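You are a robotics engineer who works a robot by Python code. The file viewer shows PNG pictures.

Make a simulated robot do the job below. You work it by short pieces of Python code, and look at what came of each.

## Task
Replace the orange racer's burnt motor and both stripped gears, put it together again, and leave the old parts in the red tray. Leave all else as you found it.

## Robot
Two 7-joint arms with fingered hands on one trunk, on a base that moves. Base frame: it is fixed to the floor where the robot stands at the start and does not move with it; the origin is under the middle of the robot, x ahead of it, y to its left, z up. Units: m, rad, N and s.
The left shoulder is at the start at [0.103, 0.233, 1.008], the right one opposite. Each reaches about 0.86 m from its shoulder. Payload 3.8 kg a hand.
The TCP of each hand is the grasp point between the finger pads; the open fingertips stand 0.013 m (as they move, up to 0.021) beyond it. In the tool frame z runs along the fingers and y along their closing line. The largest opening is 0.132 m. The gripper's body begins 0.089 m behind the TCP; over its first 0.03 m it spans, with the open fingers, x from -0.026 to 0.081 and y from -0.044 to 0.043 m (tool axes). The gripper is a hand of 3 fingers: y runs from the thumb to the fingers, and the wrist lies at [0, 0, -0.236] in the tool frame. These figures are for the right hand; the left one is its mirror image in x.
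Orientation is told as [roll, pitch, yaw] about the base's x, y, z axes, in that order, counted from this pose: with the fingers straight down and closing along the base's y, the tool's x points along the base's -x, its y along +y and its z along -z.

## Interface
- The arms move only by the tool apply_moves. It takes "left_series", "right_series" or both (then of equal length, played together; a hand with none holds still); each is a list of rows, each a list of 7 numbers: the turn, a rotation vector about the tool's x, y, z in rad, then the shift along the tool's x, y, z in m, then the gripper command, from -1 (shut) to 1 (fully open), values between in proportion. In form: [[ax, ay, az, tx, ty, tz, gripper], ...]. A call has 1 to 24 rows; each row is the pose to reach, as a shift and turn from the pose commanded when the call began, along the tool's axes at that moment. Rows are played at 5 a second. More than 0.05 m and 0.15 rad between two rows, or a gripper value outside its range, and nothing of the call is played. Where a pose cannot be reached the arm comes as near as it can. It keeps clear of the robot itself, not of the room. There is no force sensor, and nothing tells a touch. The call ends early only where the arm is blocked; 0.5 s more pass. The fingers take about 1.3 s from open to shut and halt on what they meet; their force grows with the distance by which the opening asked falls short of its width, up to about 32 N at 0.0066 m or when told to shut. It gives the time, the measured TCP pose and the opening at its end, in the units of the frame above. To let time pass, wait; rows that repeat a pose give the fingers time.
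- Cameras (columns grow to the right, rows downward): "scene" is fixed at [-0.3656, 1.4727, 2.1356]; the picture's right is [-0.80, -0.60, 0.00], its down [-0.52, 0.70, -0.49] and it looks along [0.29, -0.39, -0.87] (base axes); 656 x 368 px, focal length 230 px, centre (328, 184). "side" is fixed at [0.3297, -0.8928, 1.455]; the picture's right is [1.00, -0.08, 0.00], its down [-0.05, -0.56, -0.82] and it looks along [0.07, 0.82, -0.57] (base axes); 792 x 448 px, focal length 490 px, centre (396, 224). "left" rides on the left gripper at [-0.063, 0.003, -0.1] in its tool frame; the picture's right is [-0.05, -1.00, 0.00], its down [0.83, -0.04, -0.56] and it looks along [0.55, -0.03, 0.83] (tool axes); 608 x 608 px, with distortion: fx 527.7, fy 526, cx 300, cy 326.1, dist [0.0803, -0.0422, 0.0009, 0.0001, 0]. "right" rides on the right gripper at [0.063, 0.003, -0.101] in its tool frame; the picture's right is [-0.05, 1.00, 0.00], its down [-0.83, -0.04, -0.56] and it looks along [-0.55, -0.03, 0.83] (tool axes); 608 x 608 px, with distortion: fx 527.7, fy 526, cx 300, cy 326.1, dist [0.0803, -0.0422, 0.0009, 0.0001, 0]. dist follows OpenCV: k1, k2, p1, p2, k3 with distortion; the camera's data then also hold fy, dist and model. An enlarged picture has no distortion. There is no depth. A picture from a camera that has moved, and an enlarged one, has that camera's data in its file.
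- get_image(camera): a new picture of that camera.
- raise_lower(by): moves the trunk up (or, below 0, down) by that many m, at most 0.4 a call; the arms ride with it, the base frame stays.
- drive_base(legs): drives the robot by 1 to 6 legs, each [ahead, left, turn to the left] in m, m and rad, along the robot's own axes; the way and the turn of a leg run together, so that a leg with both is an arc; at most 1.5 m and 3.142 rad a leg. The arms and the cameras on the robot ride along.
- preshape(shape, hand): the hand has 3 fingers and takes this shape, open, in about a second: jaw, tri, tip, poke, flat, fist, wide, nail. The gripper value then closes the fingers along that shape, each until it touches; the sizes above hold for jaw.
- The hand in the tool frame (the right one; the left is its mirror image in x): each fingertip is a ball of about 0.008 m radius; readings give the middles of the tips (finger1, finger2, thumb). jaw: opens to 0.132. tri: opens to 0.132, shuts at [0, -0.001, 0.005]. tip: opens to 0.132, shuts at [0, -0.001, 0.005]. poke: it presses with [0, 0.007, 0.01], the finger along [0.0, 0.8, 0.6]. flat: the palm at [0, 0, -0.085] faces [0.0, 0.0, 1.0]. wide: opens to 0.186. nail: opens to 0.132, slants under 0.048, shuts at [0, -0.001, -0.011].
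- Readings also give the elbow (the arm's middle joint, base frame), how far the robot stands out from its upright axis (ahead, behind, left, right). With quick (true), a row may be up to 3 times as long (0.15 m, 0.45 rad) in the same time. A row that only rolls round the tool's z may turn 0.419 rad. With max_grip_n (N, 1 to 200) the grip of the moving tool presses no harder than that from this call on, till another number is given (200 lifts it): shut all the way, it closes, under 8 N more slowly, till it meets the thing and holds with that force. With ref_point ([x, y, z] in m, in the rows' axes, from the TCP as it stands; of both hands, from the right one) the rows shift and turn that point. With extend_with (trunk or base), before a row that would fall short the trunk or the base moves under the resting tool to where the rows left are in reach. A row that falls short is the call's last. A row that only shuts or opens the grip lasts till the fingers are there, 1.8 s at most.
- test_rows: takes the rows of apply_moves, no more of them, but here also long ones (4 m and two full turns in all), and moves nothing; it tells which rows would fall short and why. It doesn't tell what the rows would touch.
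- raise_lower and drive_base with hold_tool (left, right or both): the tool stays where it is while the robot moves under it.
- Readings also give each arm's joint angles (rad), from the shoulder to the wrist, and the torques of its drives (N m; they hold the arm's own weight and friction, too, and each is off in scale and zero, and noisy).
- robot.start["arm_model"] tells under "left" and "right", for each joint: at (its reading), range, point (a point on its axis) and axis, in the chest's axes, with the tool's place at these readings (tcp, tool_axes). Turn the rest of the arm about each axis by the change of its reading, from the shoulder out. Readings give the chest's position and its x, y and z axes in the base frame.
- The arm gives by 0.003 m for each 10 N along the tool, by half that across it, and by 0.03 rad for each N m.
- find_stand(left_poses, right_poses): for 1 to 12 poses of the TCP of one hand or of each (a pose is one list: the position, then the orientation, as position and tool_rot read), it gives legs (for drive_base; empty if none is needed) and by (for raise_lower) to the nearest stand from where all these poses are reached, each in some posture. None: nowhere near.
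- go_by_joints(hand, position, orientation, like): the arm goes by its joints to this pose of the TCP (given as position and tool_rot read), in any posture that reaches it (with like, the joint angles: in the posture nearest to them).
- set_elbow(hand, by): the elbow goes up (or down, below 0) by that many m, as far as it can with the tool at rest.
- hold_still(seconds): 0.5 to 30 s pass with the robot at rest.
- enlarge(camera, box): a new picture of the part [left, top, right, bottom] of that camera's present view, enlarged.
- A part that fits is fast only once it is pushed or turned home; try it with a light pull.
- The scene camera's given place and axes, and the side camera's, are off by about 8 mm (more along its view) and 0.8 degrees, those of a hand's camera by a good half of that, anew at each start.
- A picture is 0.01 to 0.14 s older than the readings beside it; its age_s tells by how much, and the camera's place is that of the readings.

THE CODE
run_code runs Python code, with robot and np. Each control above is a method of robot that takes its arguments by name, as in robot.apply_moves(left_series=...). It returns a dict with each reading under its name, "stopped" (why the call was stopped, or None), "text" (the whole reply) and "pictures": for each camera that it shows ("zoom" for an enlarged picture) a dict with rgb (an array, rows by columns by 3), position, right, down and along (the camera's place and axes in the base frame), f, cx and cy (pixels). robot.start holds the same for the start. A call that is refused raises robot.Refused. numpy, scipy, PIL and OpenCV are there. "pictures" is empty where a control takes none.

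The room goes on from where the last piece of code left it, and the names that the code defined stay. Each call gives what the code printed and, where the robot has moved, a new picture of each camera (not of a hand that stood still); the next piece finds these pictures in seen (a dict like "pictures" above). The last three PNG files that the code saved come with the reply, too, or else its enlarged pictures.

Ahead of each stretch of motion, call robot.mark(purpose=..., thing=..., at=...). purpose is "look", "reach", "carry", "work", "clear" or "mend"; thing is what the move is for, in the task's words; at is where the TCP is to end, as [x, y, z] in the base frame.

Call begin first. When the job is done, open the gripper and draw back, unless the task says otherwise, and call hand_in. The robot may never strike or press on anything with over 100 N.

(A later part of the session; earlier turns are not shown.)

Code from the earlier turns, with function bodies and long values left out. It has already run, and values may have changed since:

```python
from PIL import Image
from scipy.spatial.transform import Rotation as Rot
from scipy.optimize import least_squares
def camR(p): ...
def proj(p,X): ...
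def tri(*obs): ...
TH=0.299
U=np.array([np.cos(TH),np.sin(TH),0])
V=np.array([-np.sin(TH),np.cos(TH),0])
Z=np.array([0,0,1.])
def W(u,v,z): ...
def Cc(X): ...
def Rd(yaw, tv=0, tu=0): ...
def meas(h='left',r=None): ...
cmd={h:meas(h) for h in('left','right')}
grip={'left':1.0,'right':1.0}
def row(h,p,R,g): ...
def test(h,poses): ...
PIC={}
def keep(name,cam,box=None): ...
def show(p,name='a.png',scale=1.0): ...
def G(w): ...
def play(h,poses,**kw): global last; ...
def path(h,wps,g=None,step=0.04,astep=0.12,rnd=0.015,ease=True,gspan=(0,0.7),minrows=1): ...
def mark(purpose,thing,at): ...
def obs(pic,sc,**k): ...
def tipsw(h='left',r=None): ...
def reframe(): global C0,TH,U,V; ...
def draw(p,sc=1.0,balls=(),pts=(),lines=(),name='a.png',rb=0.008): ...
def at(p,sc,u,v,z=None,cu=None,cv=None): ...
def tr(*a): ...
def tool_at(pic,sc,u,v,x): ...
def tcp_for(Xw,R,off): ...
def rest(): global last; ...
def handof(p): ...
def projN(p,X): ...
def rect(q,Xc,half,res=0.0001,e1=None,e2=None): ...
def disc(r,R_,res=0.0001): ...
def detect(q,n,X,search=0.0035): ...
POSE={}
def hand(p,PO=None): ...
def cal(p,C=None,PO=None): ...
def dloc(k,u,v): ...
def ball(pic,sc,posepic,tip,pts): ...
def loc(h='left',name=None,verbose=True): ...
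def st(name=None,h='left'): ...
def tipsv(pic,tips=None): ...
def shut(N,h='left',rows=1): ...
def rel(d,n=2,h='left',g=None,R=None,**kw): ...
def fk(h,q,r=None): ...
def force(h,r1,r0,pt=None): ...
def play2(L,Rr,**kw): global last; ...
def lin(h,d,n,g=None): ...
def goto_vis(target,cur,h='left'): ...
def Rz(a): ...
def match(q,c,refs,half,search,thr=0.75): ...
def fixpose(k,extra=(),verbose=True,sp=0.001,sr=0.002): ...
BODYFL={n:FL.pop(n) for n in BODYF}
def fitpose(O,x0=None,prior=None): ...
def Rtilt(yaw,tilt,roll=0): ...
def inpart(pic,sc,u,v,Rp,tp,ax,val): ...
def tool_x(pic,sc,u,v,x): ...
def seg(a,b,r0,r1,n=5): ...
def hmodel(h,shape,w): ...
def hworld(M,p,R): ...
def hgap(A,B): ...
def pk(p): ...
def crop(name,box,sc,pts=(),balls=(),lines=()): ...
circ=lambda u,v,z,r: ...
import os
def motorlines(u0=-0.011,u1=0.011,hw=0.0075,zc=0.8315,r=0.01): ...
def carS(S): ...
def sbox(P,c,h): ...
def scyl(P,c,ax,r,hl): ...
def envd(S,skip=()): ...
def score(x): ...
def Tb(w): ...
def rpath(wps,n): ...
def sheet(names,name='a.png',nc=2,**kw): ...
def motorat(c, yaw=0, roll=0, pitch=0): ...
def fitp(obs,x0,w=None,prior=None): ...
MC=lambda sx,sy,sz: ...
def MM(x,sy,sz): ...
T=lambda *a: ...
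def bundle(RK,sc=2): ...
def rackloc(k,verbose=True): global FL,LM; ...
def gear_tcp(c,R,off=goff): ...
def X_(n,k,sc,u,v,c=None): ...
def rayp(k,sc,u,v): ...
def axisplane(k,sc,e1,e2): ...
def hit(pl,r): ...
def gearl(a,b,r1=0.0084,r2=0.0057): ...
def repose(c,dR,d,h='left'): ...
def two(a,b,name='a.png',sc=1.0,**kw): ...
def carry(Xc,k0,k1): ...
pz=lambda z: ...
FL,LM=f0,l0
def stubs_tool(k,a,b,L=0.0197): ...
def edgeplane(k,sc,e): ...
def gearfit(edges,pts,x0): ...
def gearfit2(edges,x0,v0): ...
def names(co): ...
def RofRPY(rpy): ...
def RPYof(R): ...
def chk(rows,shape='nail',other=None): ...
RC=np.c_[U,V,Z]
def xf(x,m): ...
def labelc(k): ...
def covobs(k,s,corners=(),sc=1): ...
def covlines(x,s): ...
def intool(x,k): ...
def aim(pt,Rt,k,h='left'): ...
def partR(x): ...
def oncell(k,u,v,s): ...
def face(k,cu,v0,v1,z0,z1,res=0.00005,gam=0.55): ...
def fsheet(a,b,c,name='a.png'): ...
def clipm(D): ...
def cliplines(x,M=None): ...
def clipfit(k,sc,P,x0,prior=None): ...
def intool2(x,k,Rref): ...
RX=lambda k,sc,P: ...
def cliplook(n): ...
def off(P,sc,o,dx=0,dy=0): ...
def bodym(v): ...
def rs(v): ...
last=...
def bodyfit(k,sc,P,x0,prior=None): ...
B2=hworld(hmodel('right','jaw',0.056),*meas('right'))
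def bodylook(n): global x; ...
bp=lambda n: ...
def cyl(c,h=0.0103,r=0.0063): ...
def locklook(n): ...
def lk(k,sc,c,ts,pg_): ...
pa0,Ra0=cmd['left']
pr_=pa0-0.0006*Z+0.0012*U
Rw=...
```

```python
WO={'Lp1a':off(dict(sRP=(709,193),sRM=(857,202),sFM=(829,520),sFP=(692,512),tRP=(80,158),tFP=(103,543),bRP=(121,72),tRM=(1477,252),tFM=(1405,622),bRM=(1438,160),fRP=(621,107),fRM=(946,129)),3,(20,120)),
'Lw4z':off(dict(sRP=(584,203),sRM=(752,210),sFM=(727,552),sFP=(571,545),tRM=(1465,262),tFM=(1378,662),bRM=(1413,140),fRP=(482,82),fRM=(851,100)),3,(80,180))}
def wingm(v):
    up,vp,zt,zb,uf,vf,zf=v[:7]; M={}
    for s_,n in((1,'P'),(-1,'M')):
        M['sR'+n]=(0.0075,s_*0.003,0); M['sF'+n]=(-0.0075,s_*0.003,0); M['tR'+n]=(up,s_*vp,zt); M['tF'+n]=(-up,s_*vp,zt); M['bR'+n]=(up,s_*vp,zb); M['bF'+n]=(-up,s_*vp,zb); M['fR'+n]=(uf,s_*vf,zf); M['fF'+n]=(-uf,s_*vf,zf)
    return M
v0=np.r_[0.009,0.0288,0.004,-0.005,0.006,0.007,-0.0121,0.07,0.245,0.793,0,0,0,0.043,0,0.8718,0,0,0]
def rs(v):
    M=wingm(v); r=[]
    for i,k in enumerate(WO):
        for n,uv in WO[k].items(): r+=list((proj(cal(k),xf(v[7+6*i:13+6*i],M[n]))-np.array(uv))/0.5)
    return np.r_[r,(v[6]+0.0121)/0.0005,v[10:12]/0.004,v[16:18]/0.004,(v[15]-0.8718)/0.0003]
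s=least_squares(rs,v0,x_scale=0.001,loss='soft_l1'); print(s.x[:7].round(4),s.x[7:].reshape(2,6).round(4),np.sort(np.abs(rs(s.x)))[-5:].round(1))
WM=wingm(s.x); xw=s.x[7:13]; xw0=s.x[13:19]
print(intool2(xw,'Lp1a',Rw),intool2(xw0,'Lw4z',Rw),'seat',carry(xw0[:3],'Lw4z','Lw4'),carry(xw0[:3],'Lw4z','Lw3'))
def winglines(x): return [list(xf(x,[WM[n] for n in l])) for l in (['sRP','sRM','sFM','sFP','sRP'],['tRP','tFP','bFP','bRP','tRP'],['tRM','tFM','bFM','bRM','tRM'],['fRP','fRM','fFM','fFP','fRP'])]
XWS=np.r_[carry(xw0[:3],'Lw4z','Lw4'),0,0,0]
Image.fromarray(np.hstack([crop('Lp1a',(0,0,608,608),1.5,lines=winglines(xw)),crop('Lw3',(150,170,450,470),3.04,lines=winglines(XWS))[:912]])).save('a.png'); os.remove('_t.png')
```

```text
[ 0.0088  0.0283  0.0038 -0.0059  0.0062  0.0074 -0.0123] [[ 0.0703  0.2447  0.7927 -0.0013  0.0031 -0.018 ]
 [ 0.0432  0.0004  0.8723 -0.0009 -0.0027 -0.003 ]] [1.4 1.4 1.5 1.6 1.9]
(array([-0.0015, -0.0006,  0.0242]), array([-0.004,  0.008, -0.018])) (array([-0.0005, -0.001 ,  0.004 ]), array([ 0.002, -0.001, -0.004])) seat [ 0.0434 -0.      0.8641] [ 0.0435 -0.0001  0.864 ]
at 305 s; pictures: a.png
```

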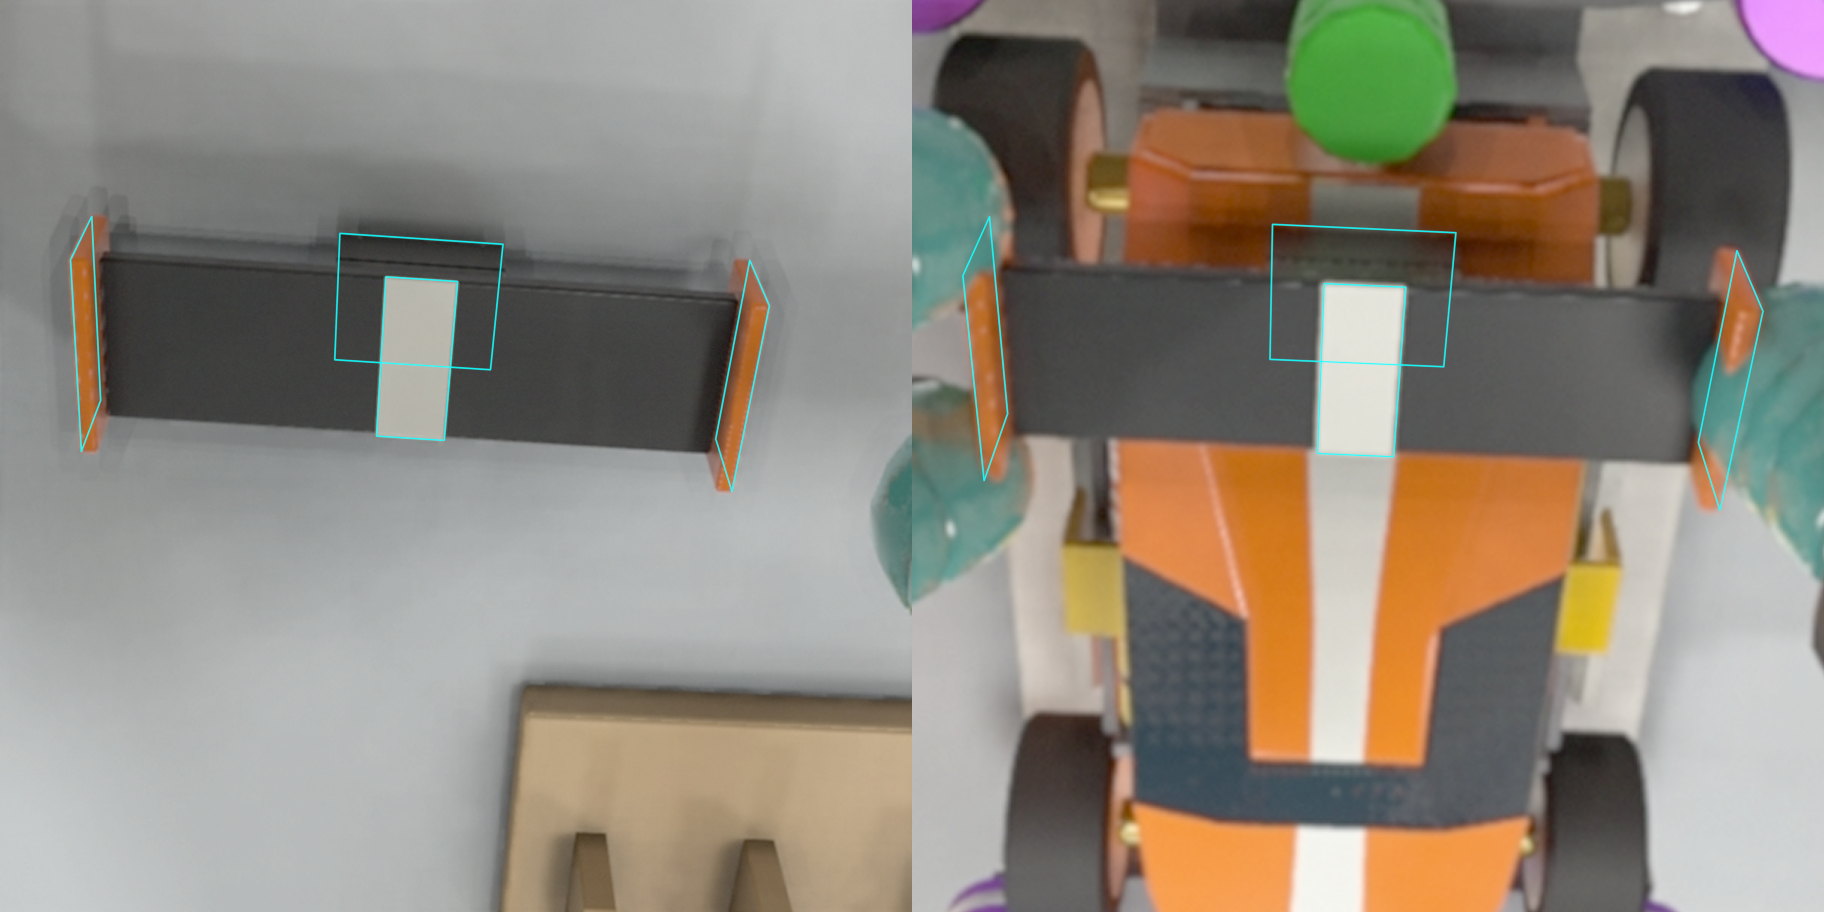

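```python
ow=np.array([-0.0002,-0.0008,0.0042]); Rt=partR(np.r_[xw[:3],0,0,xw[5]])@RC.T@Rw; pt=W(*xw[:3])-Rt@ow
pc,Rc=aim(pt,Rt,'Lp1'); pc[2]=0.7978; print(Cc(pt),Cc(pc))
mark('reach','wing',pc)
rows=path('left',[(pc+0.010*Z,Rc),(pc,Rc)],g=G(0.064),step=0.007,rnd=0.002,gspan=(0.3,1.0)); play('left',rows)
keep('Lp2a','left',[160,130,460,430])
play('left',[(pc,Rc,G(0.045))],max_grip_n=14); print(last['left_grip_width'],last['left_fingertips'])
p,R=st('Lp3'); keep('Lp3a','left',[160,130,460,430])
xx=np.r_[carry(xw0[:3],'Lw4z','Lp3'),0,0,xw[5]]
Image.fromarray(np.hstack([crop('Lp2a',(0,0,608,608),1.5),crop('Lp3a',(0,0,608,608),1.5,lines=winglines(xx))])).save('a.png'); os.remove('_t.png')
```

```text
[0.0701 0.2455 0.7969] [0.0714 0.2453 0.7978]
0.0523 [[-0.013, 0.0339, 0.0048], [0.012, 0.0338, 0.0052], [0.0002, -0.0334, 0.0047]]
 no landmarks
t 307.2 vis [0.0704 0.2456 0.7966] read [0.0714 0.2458 0.7974] cmd [0.0714 0.2453 0.7978] rpy [-0.003   0.0042  0.2828] w 0.0523
 tips tool [[-0.013, 0.0339, 0.0048], [0.012, 0.0338, 0.0052], [0.0002, -0.0334, 0.0047]] car [[0.084, 0.2793, 0.7916], [0.059, 0.2796, 0.7913], [0.0696, 0.2122, 0.792]]
 tau [12.39, 3.71, 6.46, -1.19, -0.02, 0.05, -0.02] q [2.131, 1.395, -1.524, 1.84, -1.384, 1.428, -0.393]
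at 307 s; pictures: scene, left, side, a.png
```

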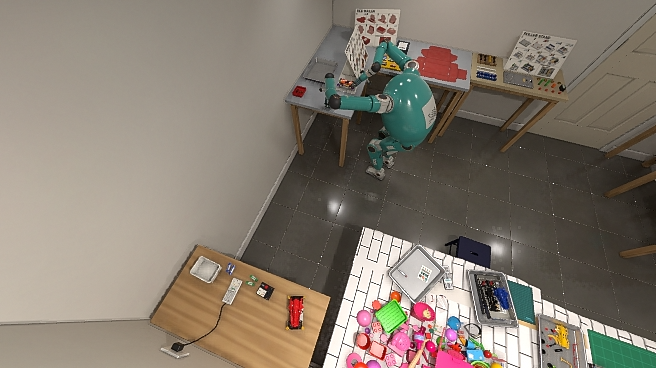

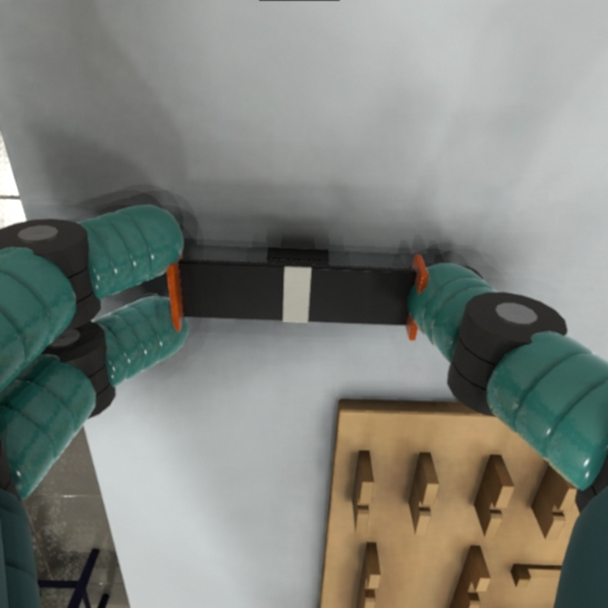

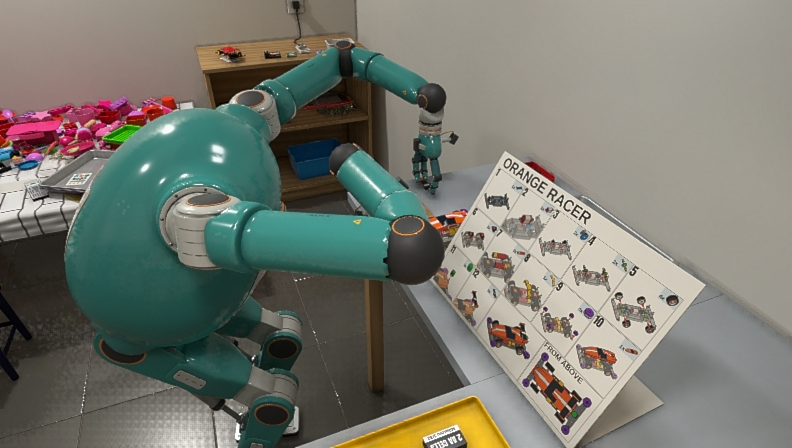

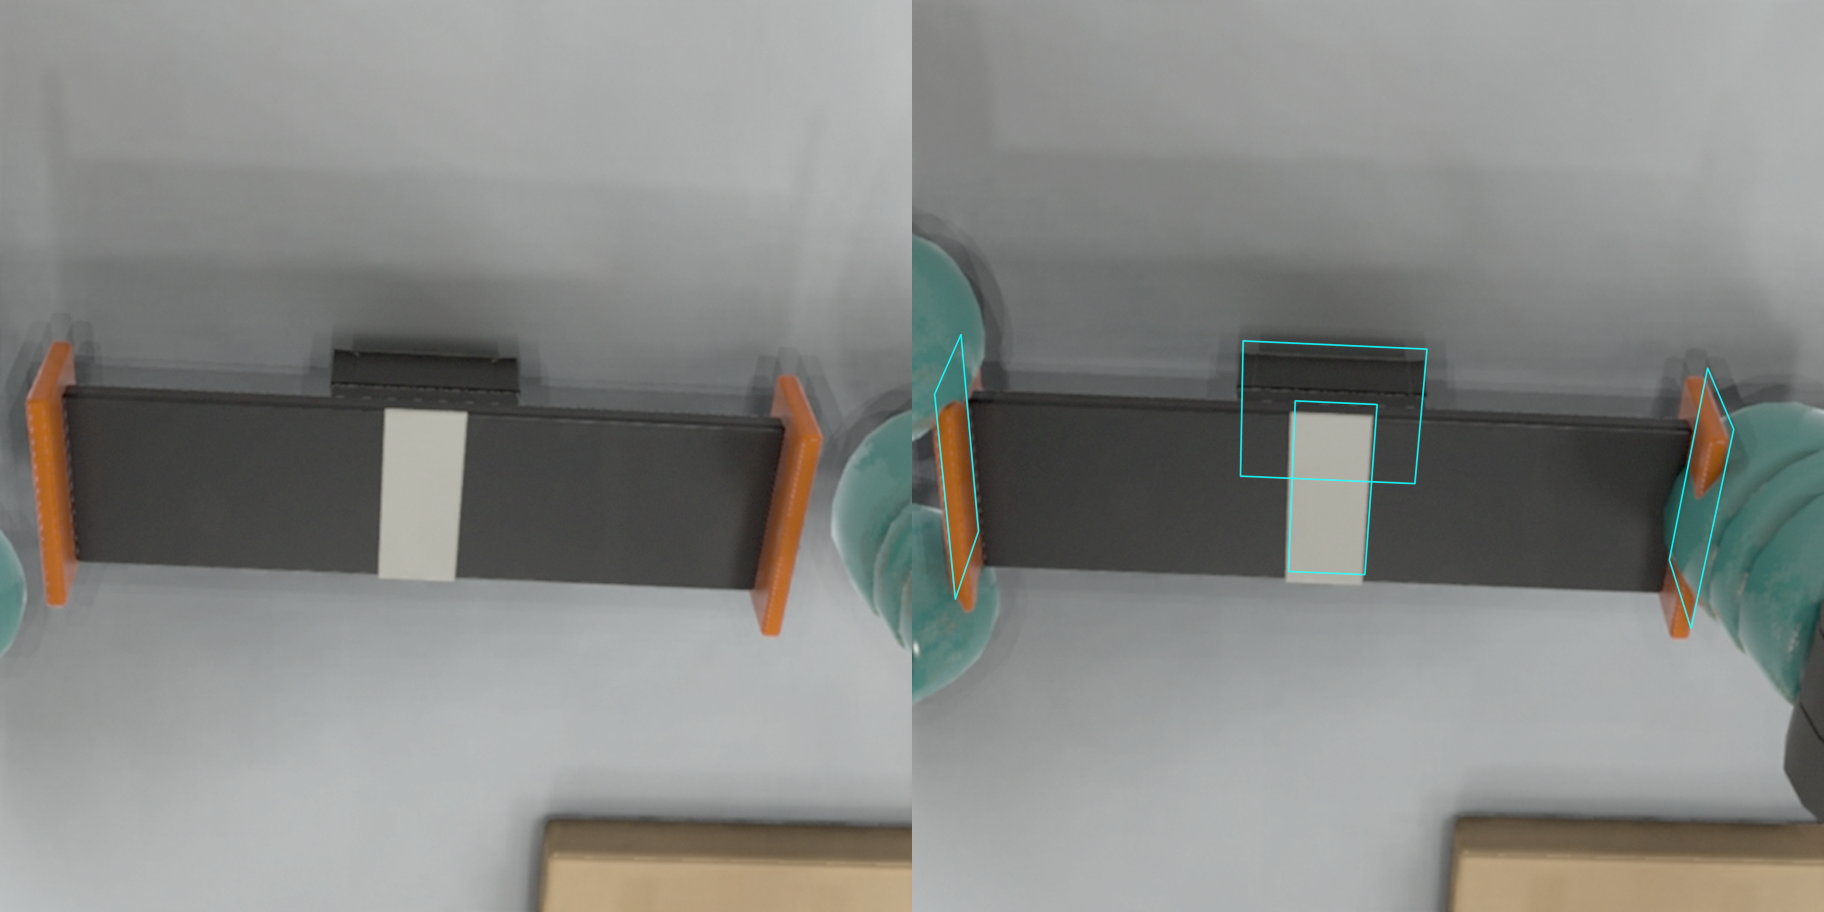

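```python
pc,Rc=cmd['left']; hv=W(0.0433,-0.0002,0.8765)
rows=path('left',[(pc+0.035*Z,None),(W(0.066,0.20,0.875),Rw),(hv+0.02*V+0.022*Z,Rw),(hv+0.013*Z,Rw),(hv,Rw)],step=0.032,rnd=0.012)
chk(rows,'jaw',B2)
mark('carry','wing',hv); play('left',rows)
FL.clear(); FL.update({n:(c,['Lw5','L3'],h) for n,(c,r_,h) in BODYFL.items()})
p,R=st('Lp4'); keep('Lp4a','left',[160,130,460,430]); keep('Rp4','right'); keep('Rp4a','right',[280,345,410,475]); free_l=dict(last)
Image.fromarray(np.hstack([crop('Lp4a',(0,0,608,608),1.5),crop('Rp4a',(0,0,608,608),1.5)])).save('a.png'); os.remove('_t.png')
```

```text
[0.071 0.245 0.803] 0.0 0.005 0.1702 [(0.0036, 'table'), (0.1269, 'roller11')]
[0.071 0.245 0.819] 0.0 0.016 0.1686 [(0.0199, 'table'), (0.1295, 'roller11')]
[0.07  0.235 0.842] 0.0 0.025 0.1608 [(0.0425, 'table'), (0.1267, 'roller11')]
[0.068 0.213 0.863] 0.01 0.031 0.1466 [(0.0637, 'table'), (0.1159, 'roller11')]
[0.064 0.186 0.877] 0.01 0.03 0.1324 [(0.0773, 'table'), (0.0993, 'roller11')]
[0.06  0.156 0.881] 0.0 0.031 0.1158 [(0.0775, 'roller11'), (0.0812, 'table')]
[0.057 0.125 0.885] 0.0 0.031 0.1021 [(0.0581, 'roller11'), (0.0618, 'wheel11')]
[0.053 0.095 0.889] 0.0 0.031 0.0925 [(0.0432, 'wheel11'), (0.0464, 'roller11')]
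[0.049 0.064 0.893] 0.0 0.031 0.0862 [(0.0386, 'wheel11'), (0.0447, 'post')]
[0.045 0.034 0.897] 0.0 0.031 0.0764 [(0.0391, 'post'), (0.0463, 'spur1')]
[0.043 0.008 0.893] 0.0 0.026 0.0696 [(0.0386, 'wheel1-1'), (0.0395, 'wheel11')]
[ 0.043 -0.     0.882] 0.0 0.014 0.0665 [(0.0274, 'wheel1-1'), (0.0286, 'wheel11')]
[ 0.043 -0.     0.876] 0.0 0.005 0.0655 [(0.022, 'wheel1-1'), (0.0233, 'wheel11')]
 marks ['rP', 'rM', 'hrP1', 'hrM1', 'ckP', 'ckM', 'ck2P', 'ck2M'] res [0.6 0.9 1.4] corr [ 0.0001  0.0005 -0.0039  0.0002 -0.0004  0.0003]
t 310.3 vis [0.0432 0.0003 0.8762] read [ 0.0421 -0.0002  0.8761] cmd [ 0.0433 -0.0002  0.8765] rpy [-0.0016 -0.0005  0.3014] w 0.0518
 tips tool [[-0.013, 0.0339, 0.0048], [0.012, 0.0338, 0.0052], [0.0002, -0.0334, 0.0047]] car [[0.0562, 0.0342, 0.8714], [0.0312, 0.0341, 0.871], [0.043, -0.0331, 0.8716]]
 tau [16.16, 5.2, 6.04, -1.34, -0.15, -0.08, -0.12] q [2.354, 0.71, -1.464, 1.314, -1.286, 1.59, -0.162]
at 310 s; pictures: scene, left, side, a.png
```

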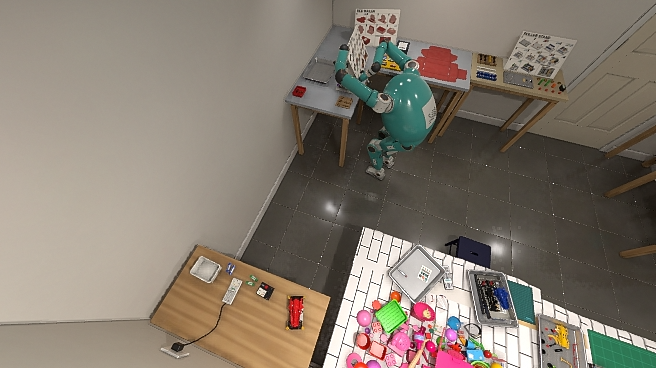

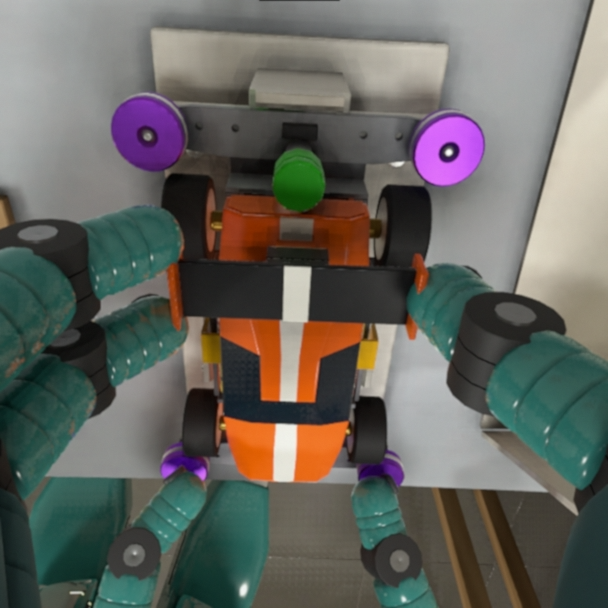

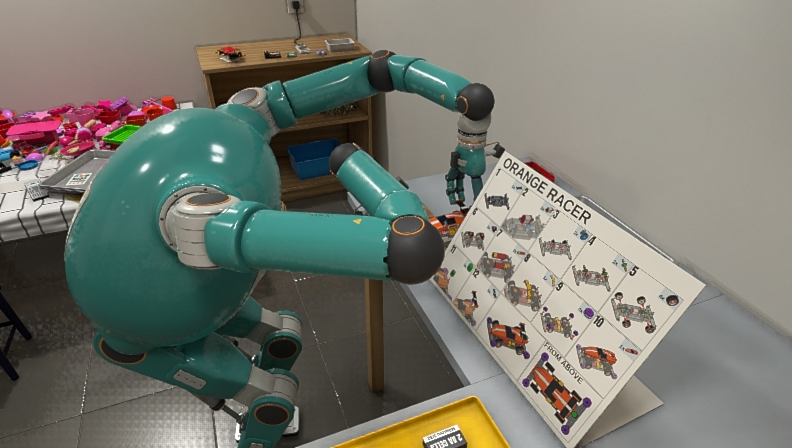

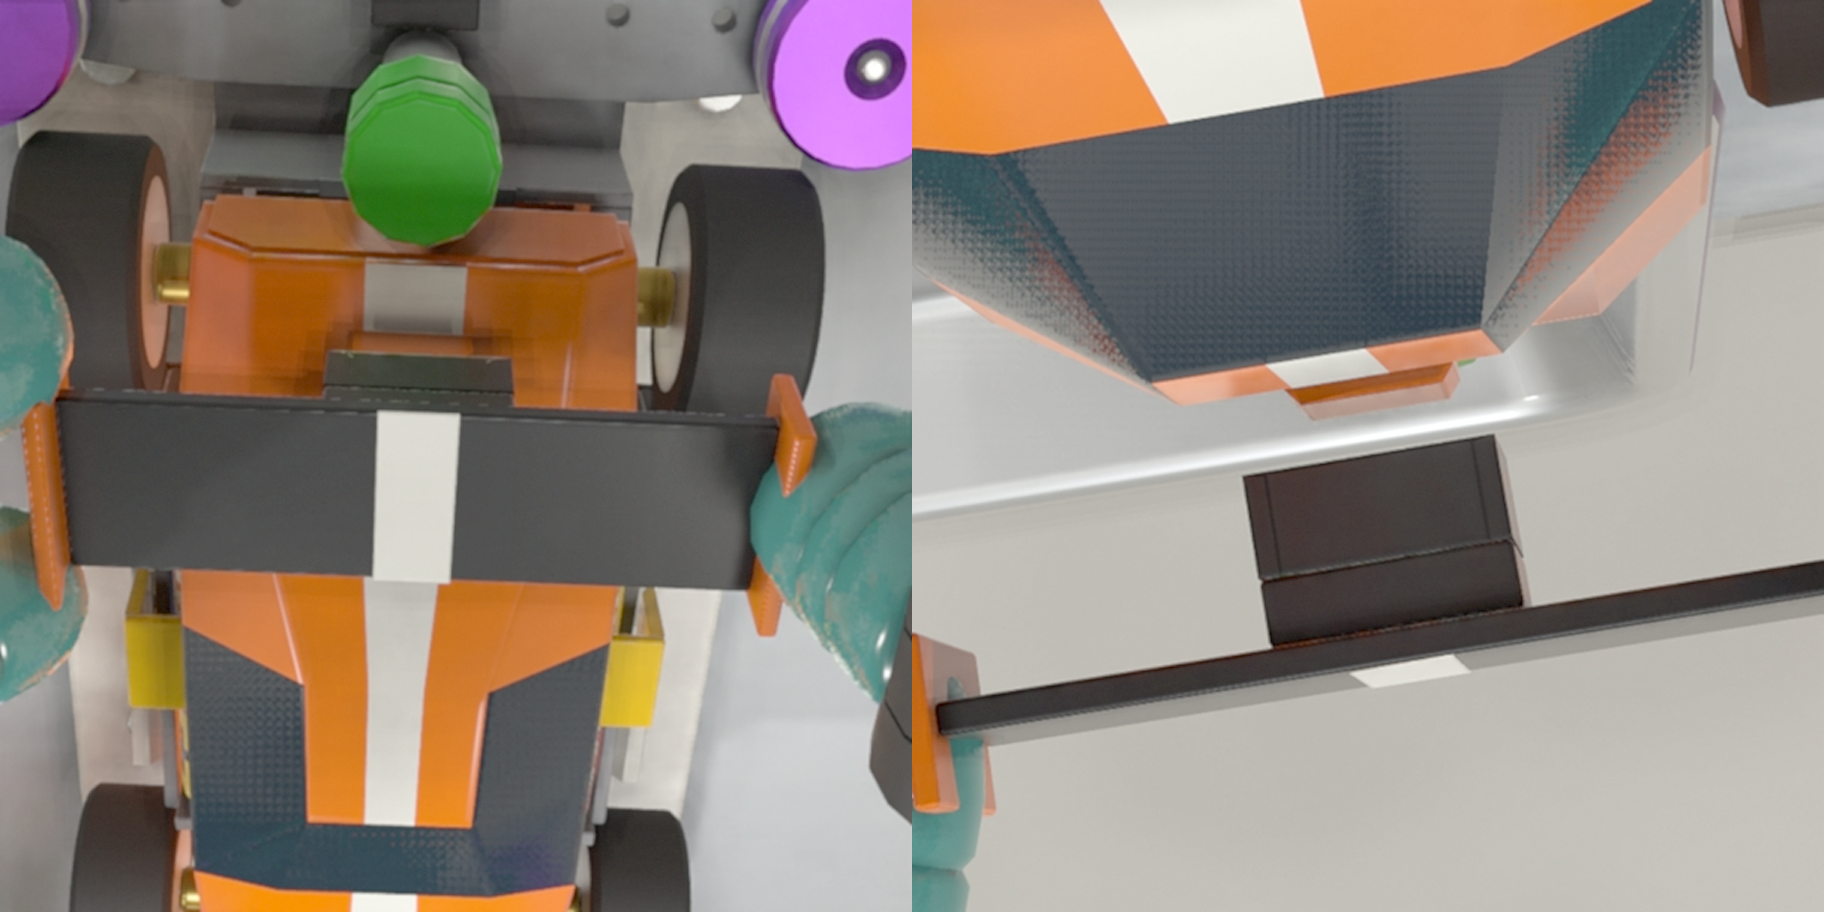

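```python
FLs=dict(FL); FL.clear()
fixpose('Rp4',extra=[X_(n,'Rp4a',1.5,*uv,bp(n)) for n,uv in dict(stP=(412,96),stM=(256,124),ckP=(571,329),ckM=(241,382),ck2P=(591,352),ck2M=(269,405)).items()],sp=0.002,sr=0.01)
FL.update(FLs)
OL=[('Lp4a',1.5,*uv,WM[n]) for n,uv in dict(sRP=(378,411),sRM=(460,413),sFM=(450,583),sFP=(373,581),tRM=(816,437),tFM=(775,635),bRM=(792,375),fRP=(328,350),fRM=(511,358)).items()]
OR=[('Rp4a',1.5,*uv,WM[n]) for n,uv in dict(fFP=(582,435),fFM=(331,477),sFP=(541,656),sFM=(438,673),sRP=(558,671),sRM=(458,688)).items()]
x,e=fitp(OL,(0.043,0,0.872,0,0,0)); print('L',x.round(4),e)
x,e=fitp(OL+OR,(0.043,0,0.872,0,0,0)); print('LR',x.round(4),e); xh=x; print('foot',Cc(xf(x,(0,0,-0.0123))))
print('peg right cam',at('Rp4a',1.5,539,398,cu=0.0472),at('Rp4a',1.5,399,420,cu=0.0472),'foot',at('Rp4a',1.5,582,435,cu=0.0368),at('Rp4a',1.5,331,477,cu=0.0368))
print('peg base left',at('Lp4a',1.5,351,333,z=0.8513),at('Lp4a',1.5,477,338,z=0.8513),'old',at('Lw4z',3,555+240,55+540,z=0.8513),at('Lw4z',3,792+240,66+540,z=0.8513))
print('stripe tail',at('Lp4a',1.5,365,263,z=0.8512),at('Lp4a',1.5,467,267,z=0.8512),'lock',at('Lp4a',1.5,422,173,z=0.8515),'old lock',at('Lw5a',1,310,148,z=0.8515))
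```

```text
marks ['fP', 'fM', 'hfP1', 'hfM1', 'hfP2', 'stP', 'stM', 'ckP', 'ckM', 'ck2P', 'ck2M'] res [1.2 1.3 1.4] corr [ 0.0027  0.0028 -0.0006  0.0001  0.0002  0.0013]
L [ 0.0429 -0.0004  0.8724 -0.005  -0.0042  0.01  ] [0.03 0.06 0.03 0.07 0.01 0.08 0.07 0.04 0.04]
LR [ 0.0427 -0.0005  0.872  -0.0049 -0.0003  0.0091] [0.11 0.07 0.04 0.14 0.03 0.05 0.11 0.09 0.06 0.19 0.2  0.17 0.12 0.12 0.18]
foot [ 0.0427 -0.0006  0.8597]
peg right cam [0.0472 0.0042 0.856 ] [ 0.0472 -0.0044  0.8559] foot [0.0368 0.0067 0.8598] [ 0.0368 -0.008   0.8599]
peg base left [0.0466 0.0053 0.8513] [ 0.0467 -0.0055  0.8513] old [0.0469 0.005  0.8513] [ 0.0469 -0.0051  0.8513]
stripe tail [0.053  0.0043 0.8512] [ 0.0531 -0.0042  0.8512] lock [ 0.061  -0.      0.8515] old lock [0.0616 0.     0.8515]
at 310 s; pictures: none, as the robot has not moved
```

```python
dR=Rot.from_rotvec(0.005*U+0.002*V-0.011*Z).as_matrix()
p1,R1=repose(xh[:3],dR,(0.0003,0.0005,-0.0074))
mark('carry','wing',p1)
play('left',path('left',[(p1+0.006*Z,R1),(p1,R1)],step=0.004,astep=0.06,rnd=0.001,minrows=4))
XS=np.array([0.0431,0,0.8640,0,0,0])
def winglook(n):
    k='Lp%d'%n; p,R=st(k); print(force('left',last,free_l)); keep(k+'a','left',[160,130,460,430]); keep('Rp%da'%n,'right',[280,345,410,475]); POSE[pk(PIC['Rp%da'%n])]=POSE[pk(PIC['Rp4'])]
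    Image.fromarray(np.hstack([crop(k+'a',(0,0,608,608),1.5,lines=winglines(XS)),crop('Rp%da'%n,(0,0,608,608),1.5,lines=winglines(XS)[:1],pts=[W(*bp(m)) for m in ('ckP','ckM','ck2P','ck2M')])])).save('a.png'); os.remove('_t.png')
winglook(5)
```

```text
marks ['rP', 'rM', 'hrP1', 'hrM1', 'ckP', 'ckM', 'ck2P', 'ck2M', 'stP', 'stM'] res [0.7 0.7 1.5] corr [ 0.0007  0.0004 -0.0021  0.0002 -0.0004 -0.0006]
t 311.2 vis [0.0433 0.0011 0.869 ] read [ 0.0435 -0.0004  0.8697] cmd [0.0436 0.0003 0.8691] rpy [0.0055 0.004  0.293 ] w 0.0518
 tips tool [[-0.013, 0.0339, 0.0048], [0.012, 0.0338, 0.0052], [0.0002, -0.0334, 0.0047]] car [[0.0565, 0.035, 0.8643], [0.0315, 0.035, 0.864], [0.0428, -0.0322, 0.8641]]
 tau [16.93, 5.54, 5.54, -1.57, -0.01, 0.05, -0.02] q [2.346, 0.705, -1.47, 1.314, -1.293, 1.587, -0.169]
[-0.5  0.5  0.7]
at 311 s; pictures: scene, left, side, a.png
```

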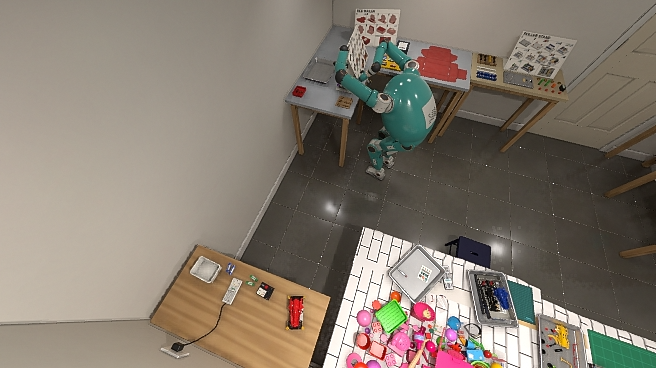

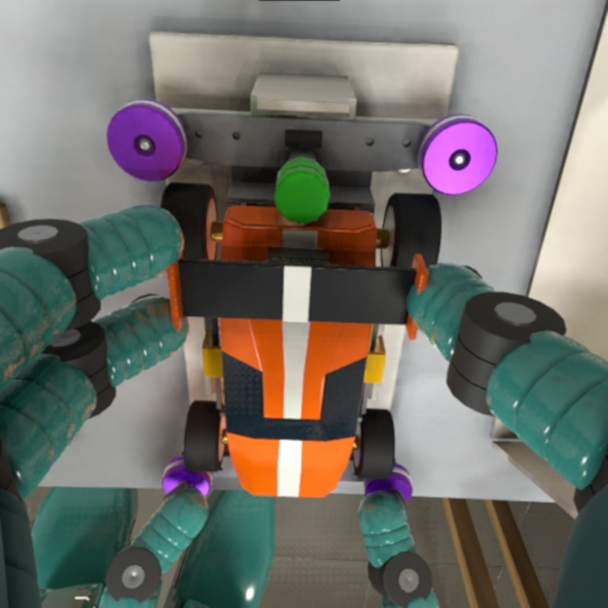

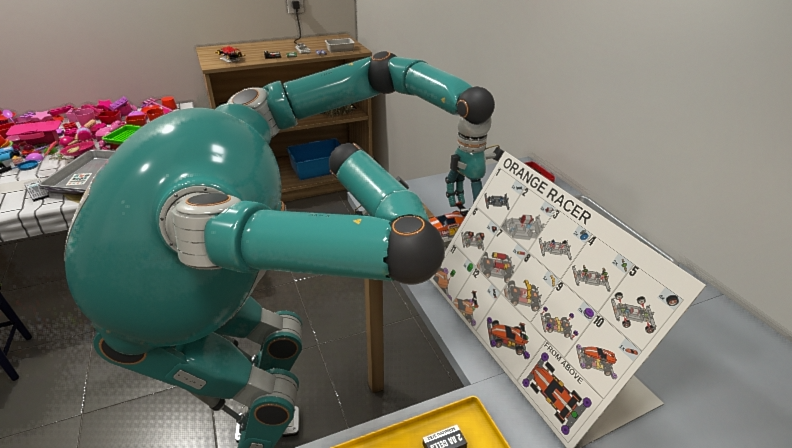

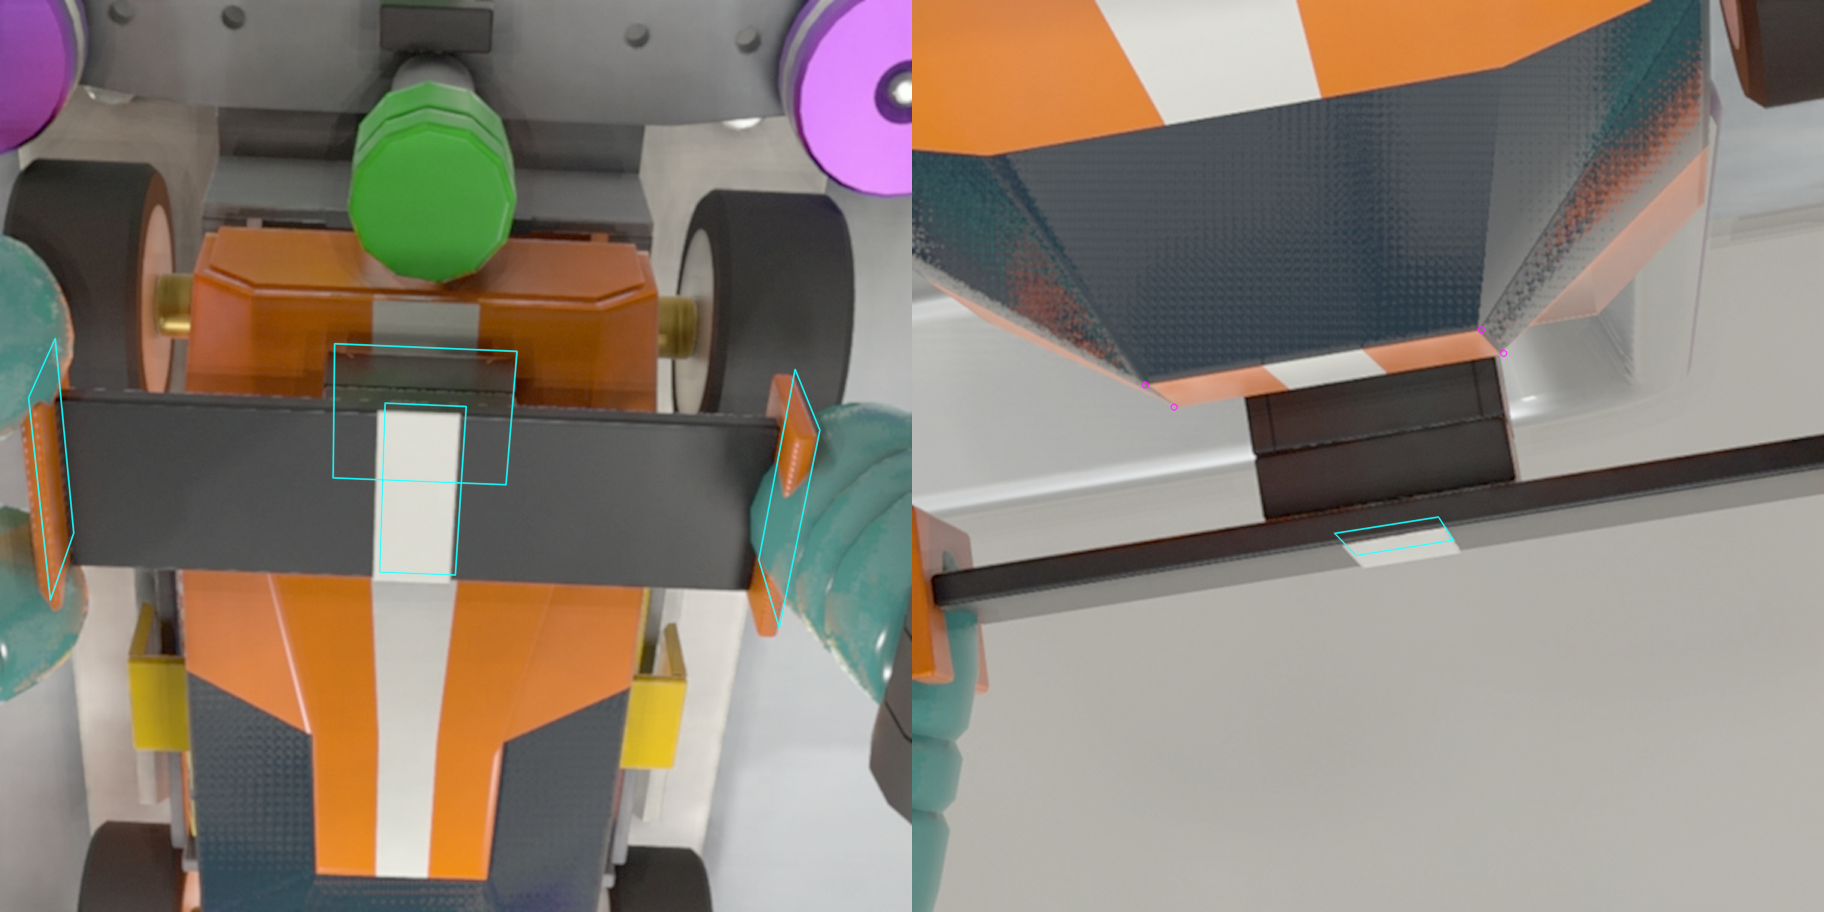

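```python
print(Cc(cmd['left'][0]), grip, Cc(cmd['right'][0]))
print(Cc(meas('left')[0]), Cc(meas('right')[0]))
```

```text
[0.0436 0.0003 0.8691] {'left': -0.31818181818181823, 'right': -0.1515151515151515} [-0.0648 -0.0003  0.8463]
[ 0.0435 -0.0004  0.8697] [-0.0653  0.0009  0.8511]
at 311 s; pictures: none, as the robot has not moved
```

```python
p0,Rw=cmd['left']; g=grip['left']
pw=p0-0.0002*V
mark('work','wing',pw-0.0045*Z)
play('left',[(pw-d*Z,Rw,g) for d in (0.0012,0.003,0.0045)])
winglook(6)
```

```text
marks ['rP', 'rM', 'hrP1', 'hrM1', 'ckP', 'ckM', 'ck2P', 'ck2M', 'stP', 'stM'] res [0.7 0.8 2. ] corr [ 0.0001 -0.0002 -0.0031 -0.0017  0.0003 -0.0006]
t 312.2 vis [0.0436 0.0007 0.8674] read [ 0.0439 -0.0003  0.8664] cmd [0.0436 0.0001 0.8646] rpy [0.0042 0.0012 0.2934] w 0.0513
 tips tool [[-0.013, 0.0339, 0.0048], [0.012, 0.0338, 0.0052], [0.0002, -0.0334, 0.0047]] car [[0.0568, 0.0345, 0.8628], [0.0318, 0.0346, 0.8624], [0.0432, -0.0327, 0.8626]]
 tau [14.56, 3.39, 4.49, -0.69, 0.17, -0.04, -0.01] q [2.342, 0.705, -1.47, 1.316, -1.295, 1.581, -0.168]
[-1.4 -0.1 -4.4]
at 312 s; pictures: scene, side, a.png
```

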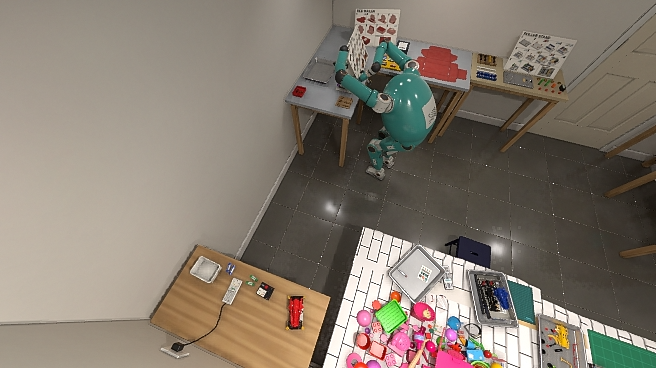

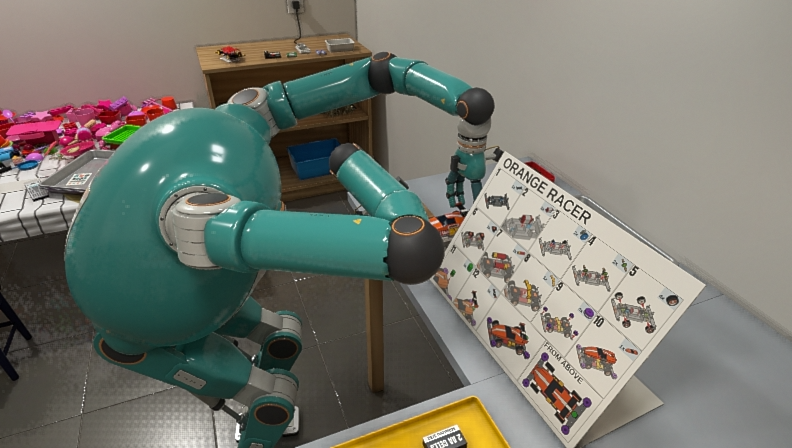

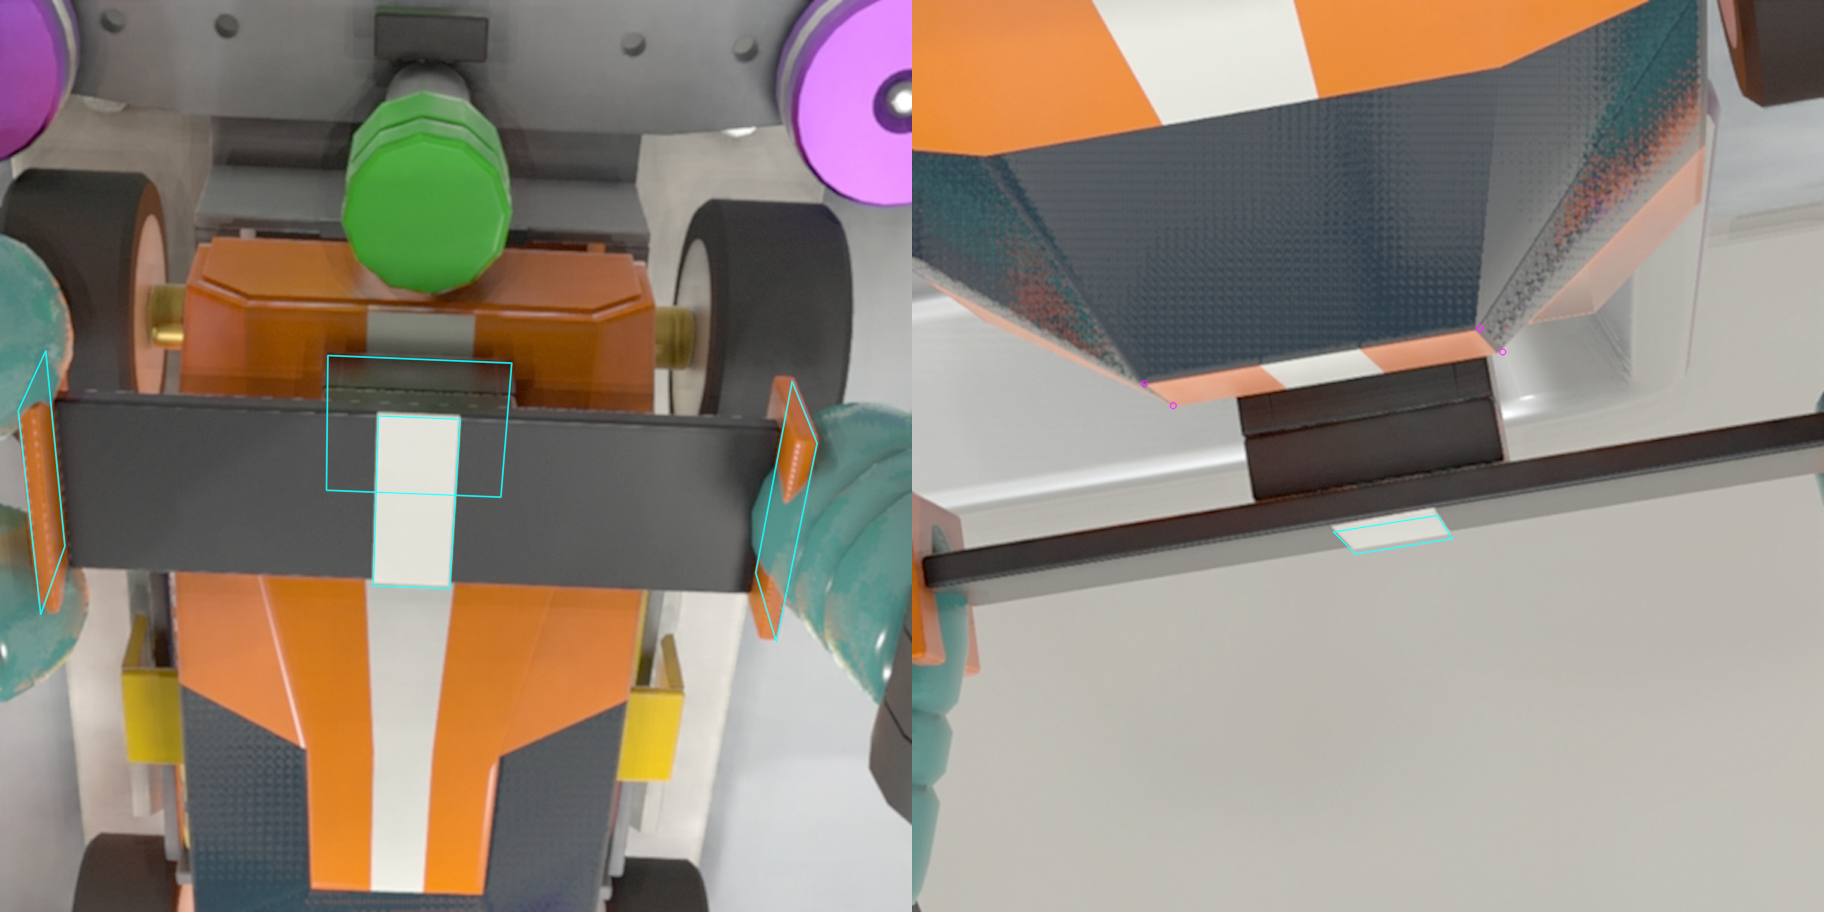

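```python
mark('work','wing',pw+0.0012*Z)
play('left',[(pw-d*Z,Rw,g) for d in (0.0062,0.0062,0.003,0.0,-0.0012)])
winglook(7)
```

```text
marks ['rP', 'rM', 'hrP1', 'hrM1', 'hrP2', 'ckP', 'ckM', 'ck2P', 'ck2M', 'stP', 'stM'] res [1.6 1.8 1.8] corr [-0.0034  0.0001 -0.002  -0.0006 -0.002   0.0016]
t 314.0 vis [0.0434 0.0006 0.8684] read [ 0.0437 -0.0007  0.8691] cmd [0.0436 0.0001 0.8703] rpy [0.0058 0.0074 0.2918] w 0.0517
 tips tool [[-0.013, 0.0339, 0.0048], [0.012, 0.0338, 0.0052], [0.0002, -0.0334, 0.0047]] car [[0.0567, 0.0344, 0.8637], [0.0317, 0.0345, 0.8635], [0.0429, -0.0328, 0.8635]]
 tau [19.16, 4.65, 6.72, -0.99, -0.14, -0.16, -0.08] q [2.346, 0.703, -1.466, 1.312, -1.293, 1.59, -0.169]
[-0.2 -0.5  3.3]
at 314 s; pictures: scene, side, a.png
```

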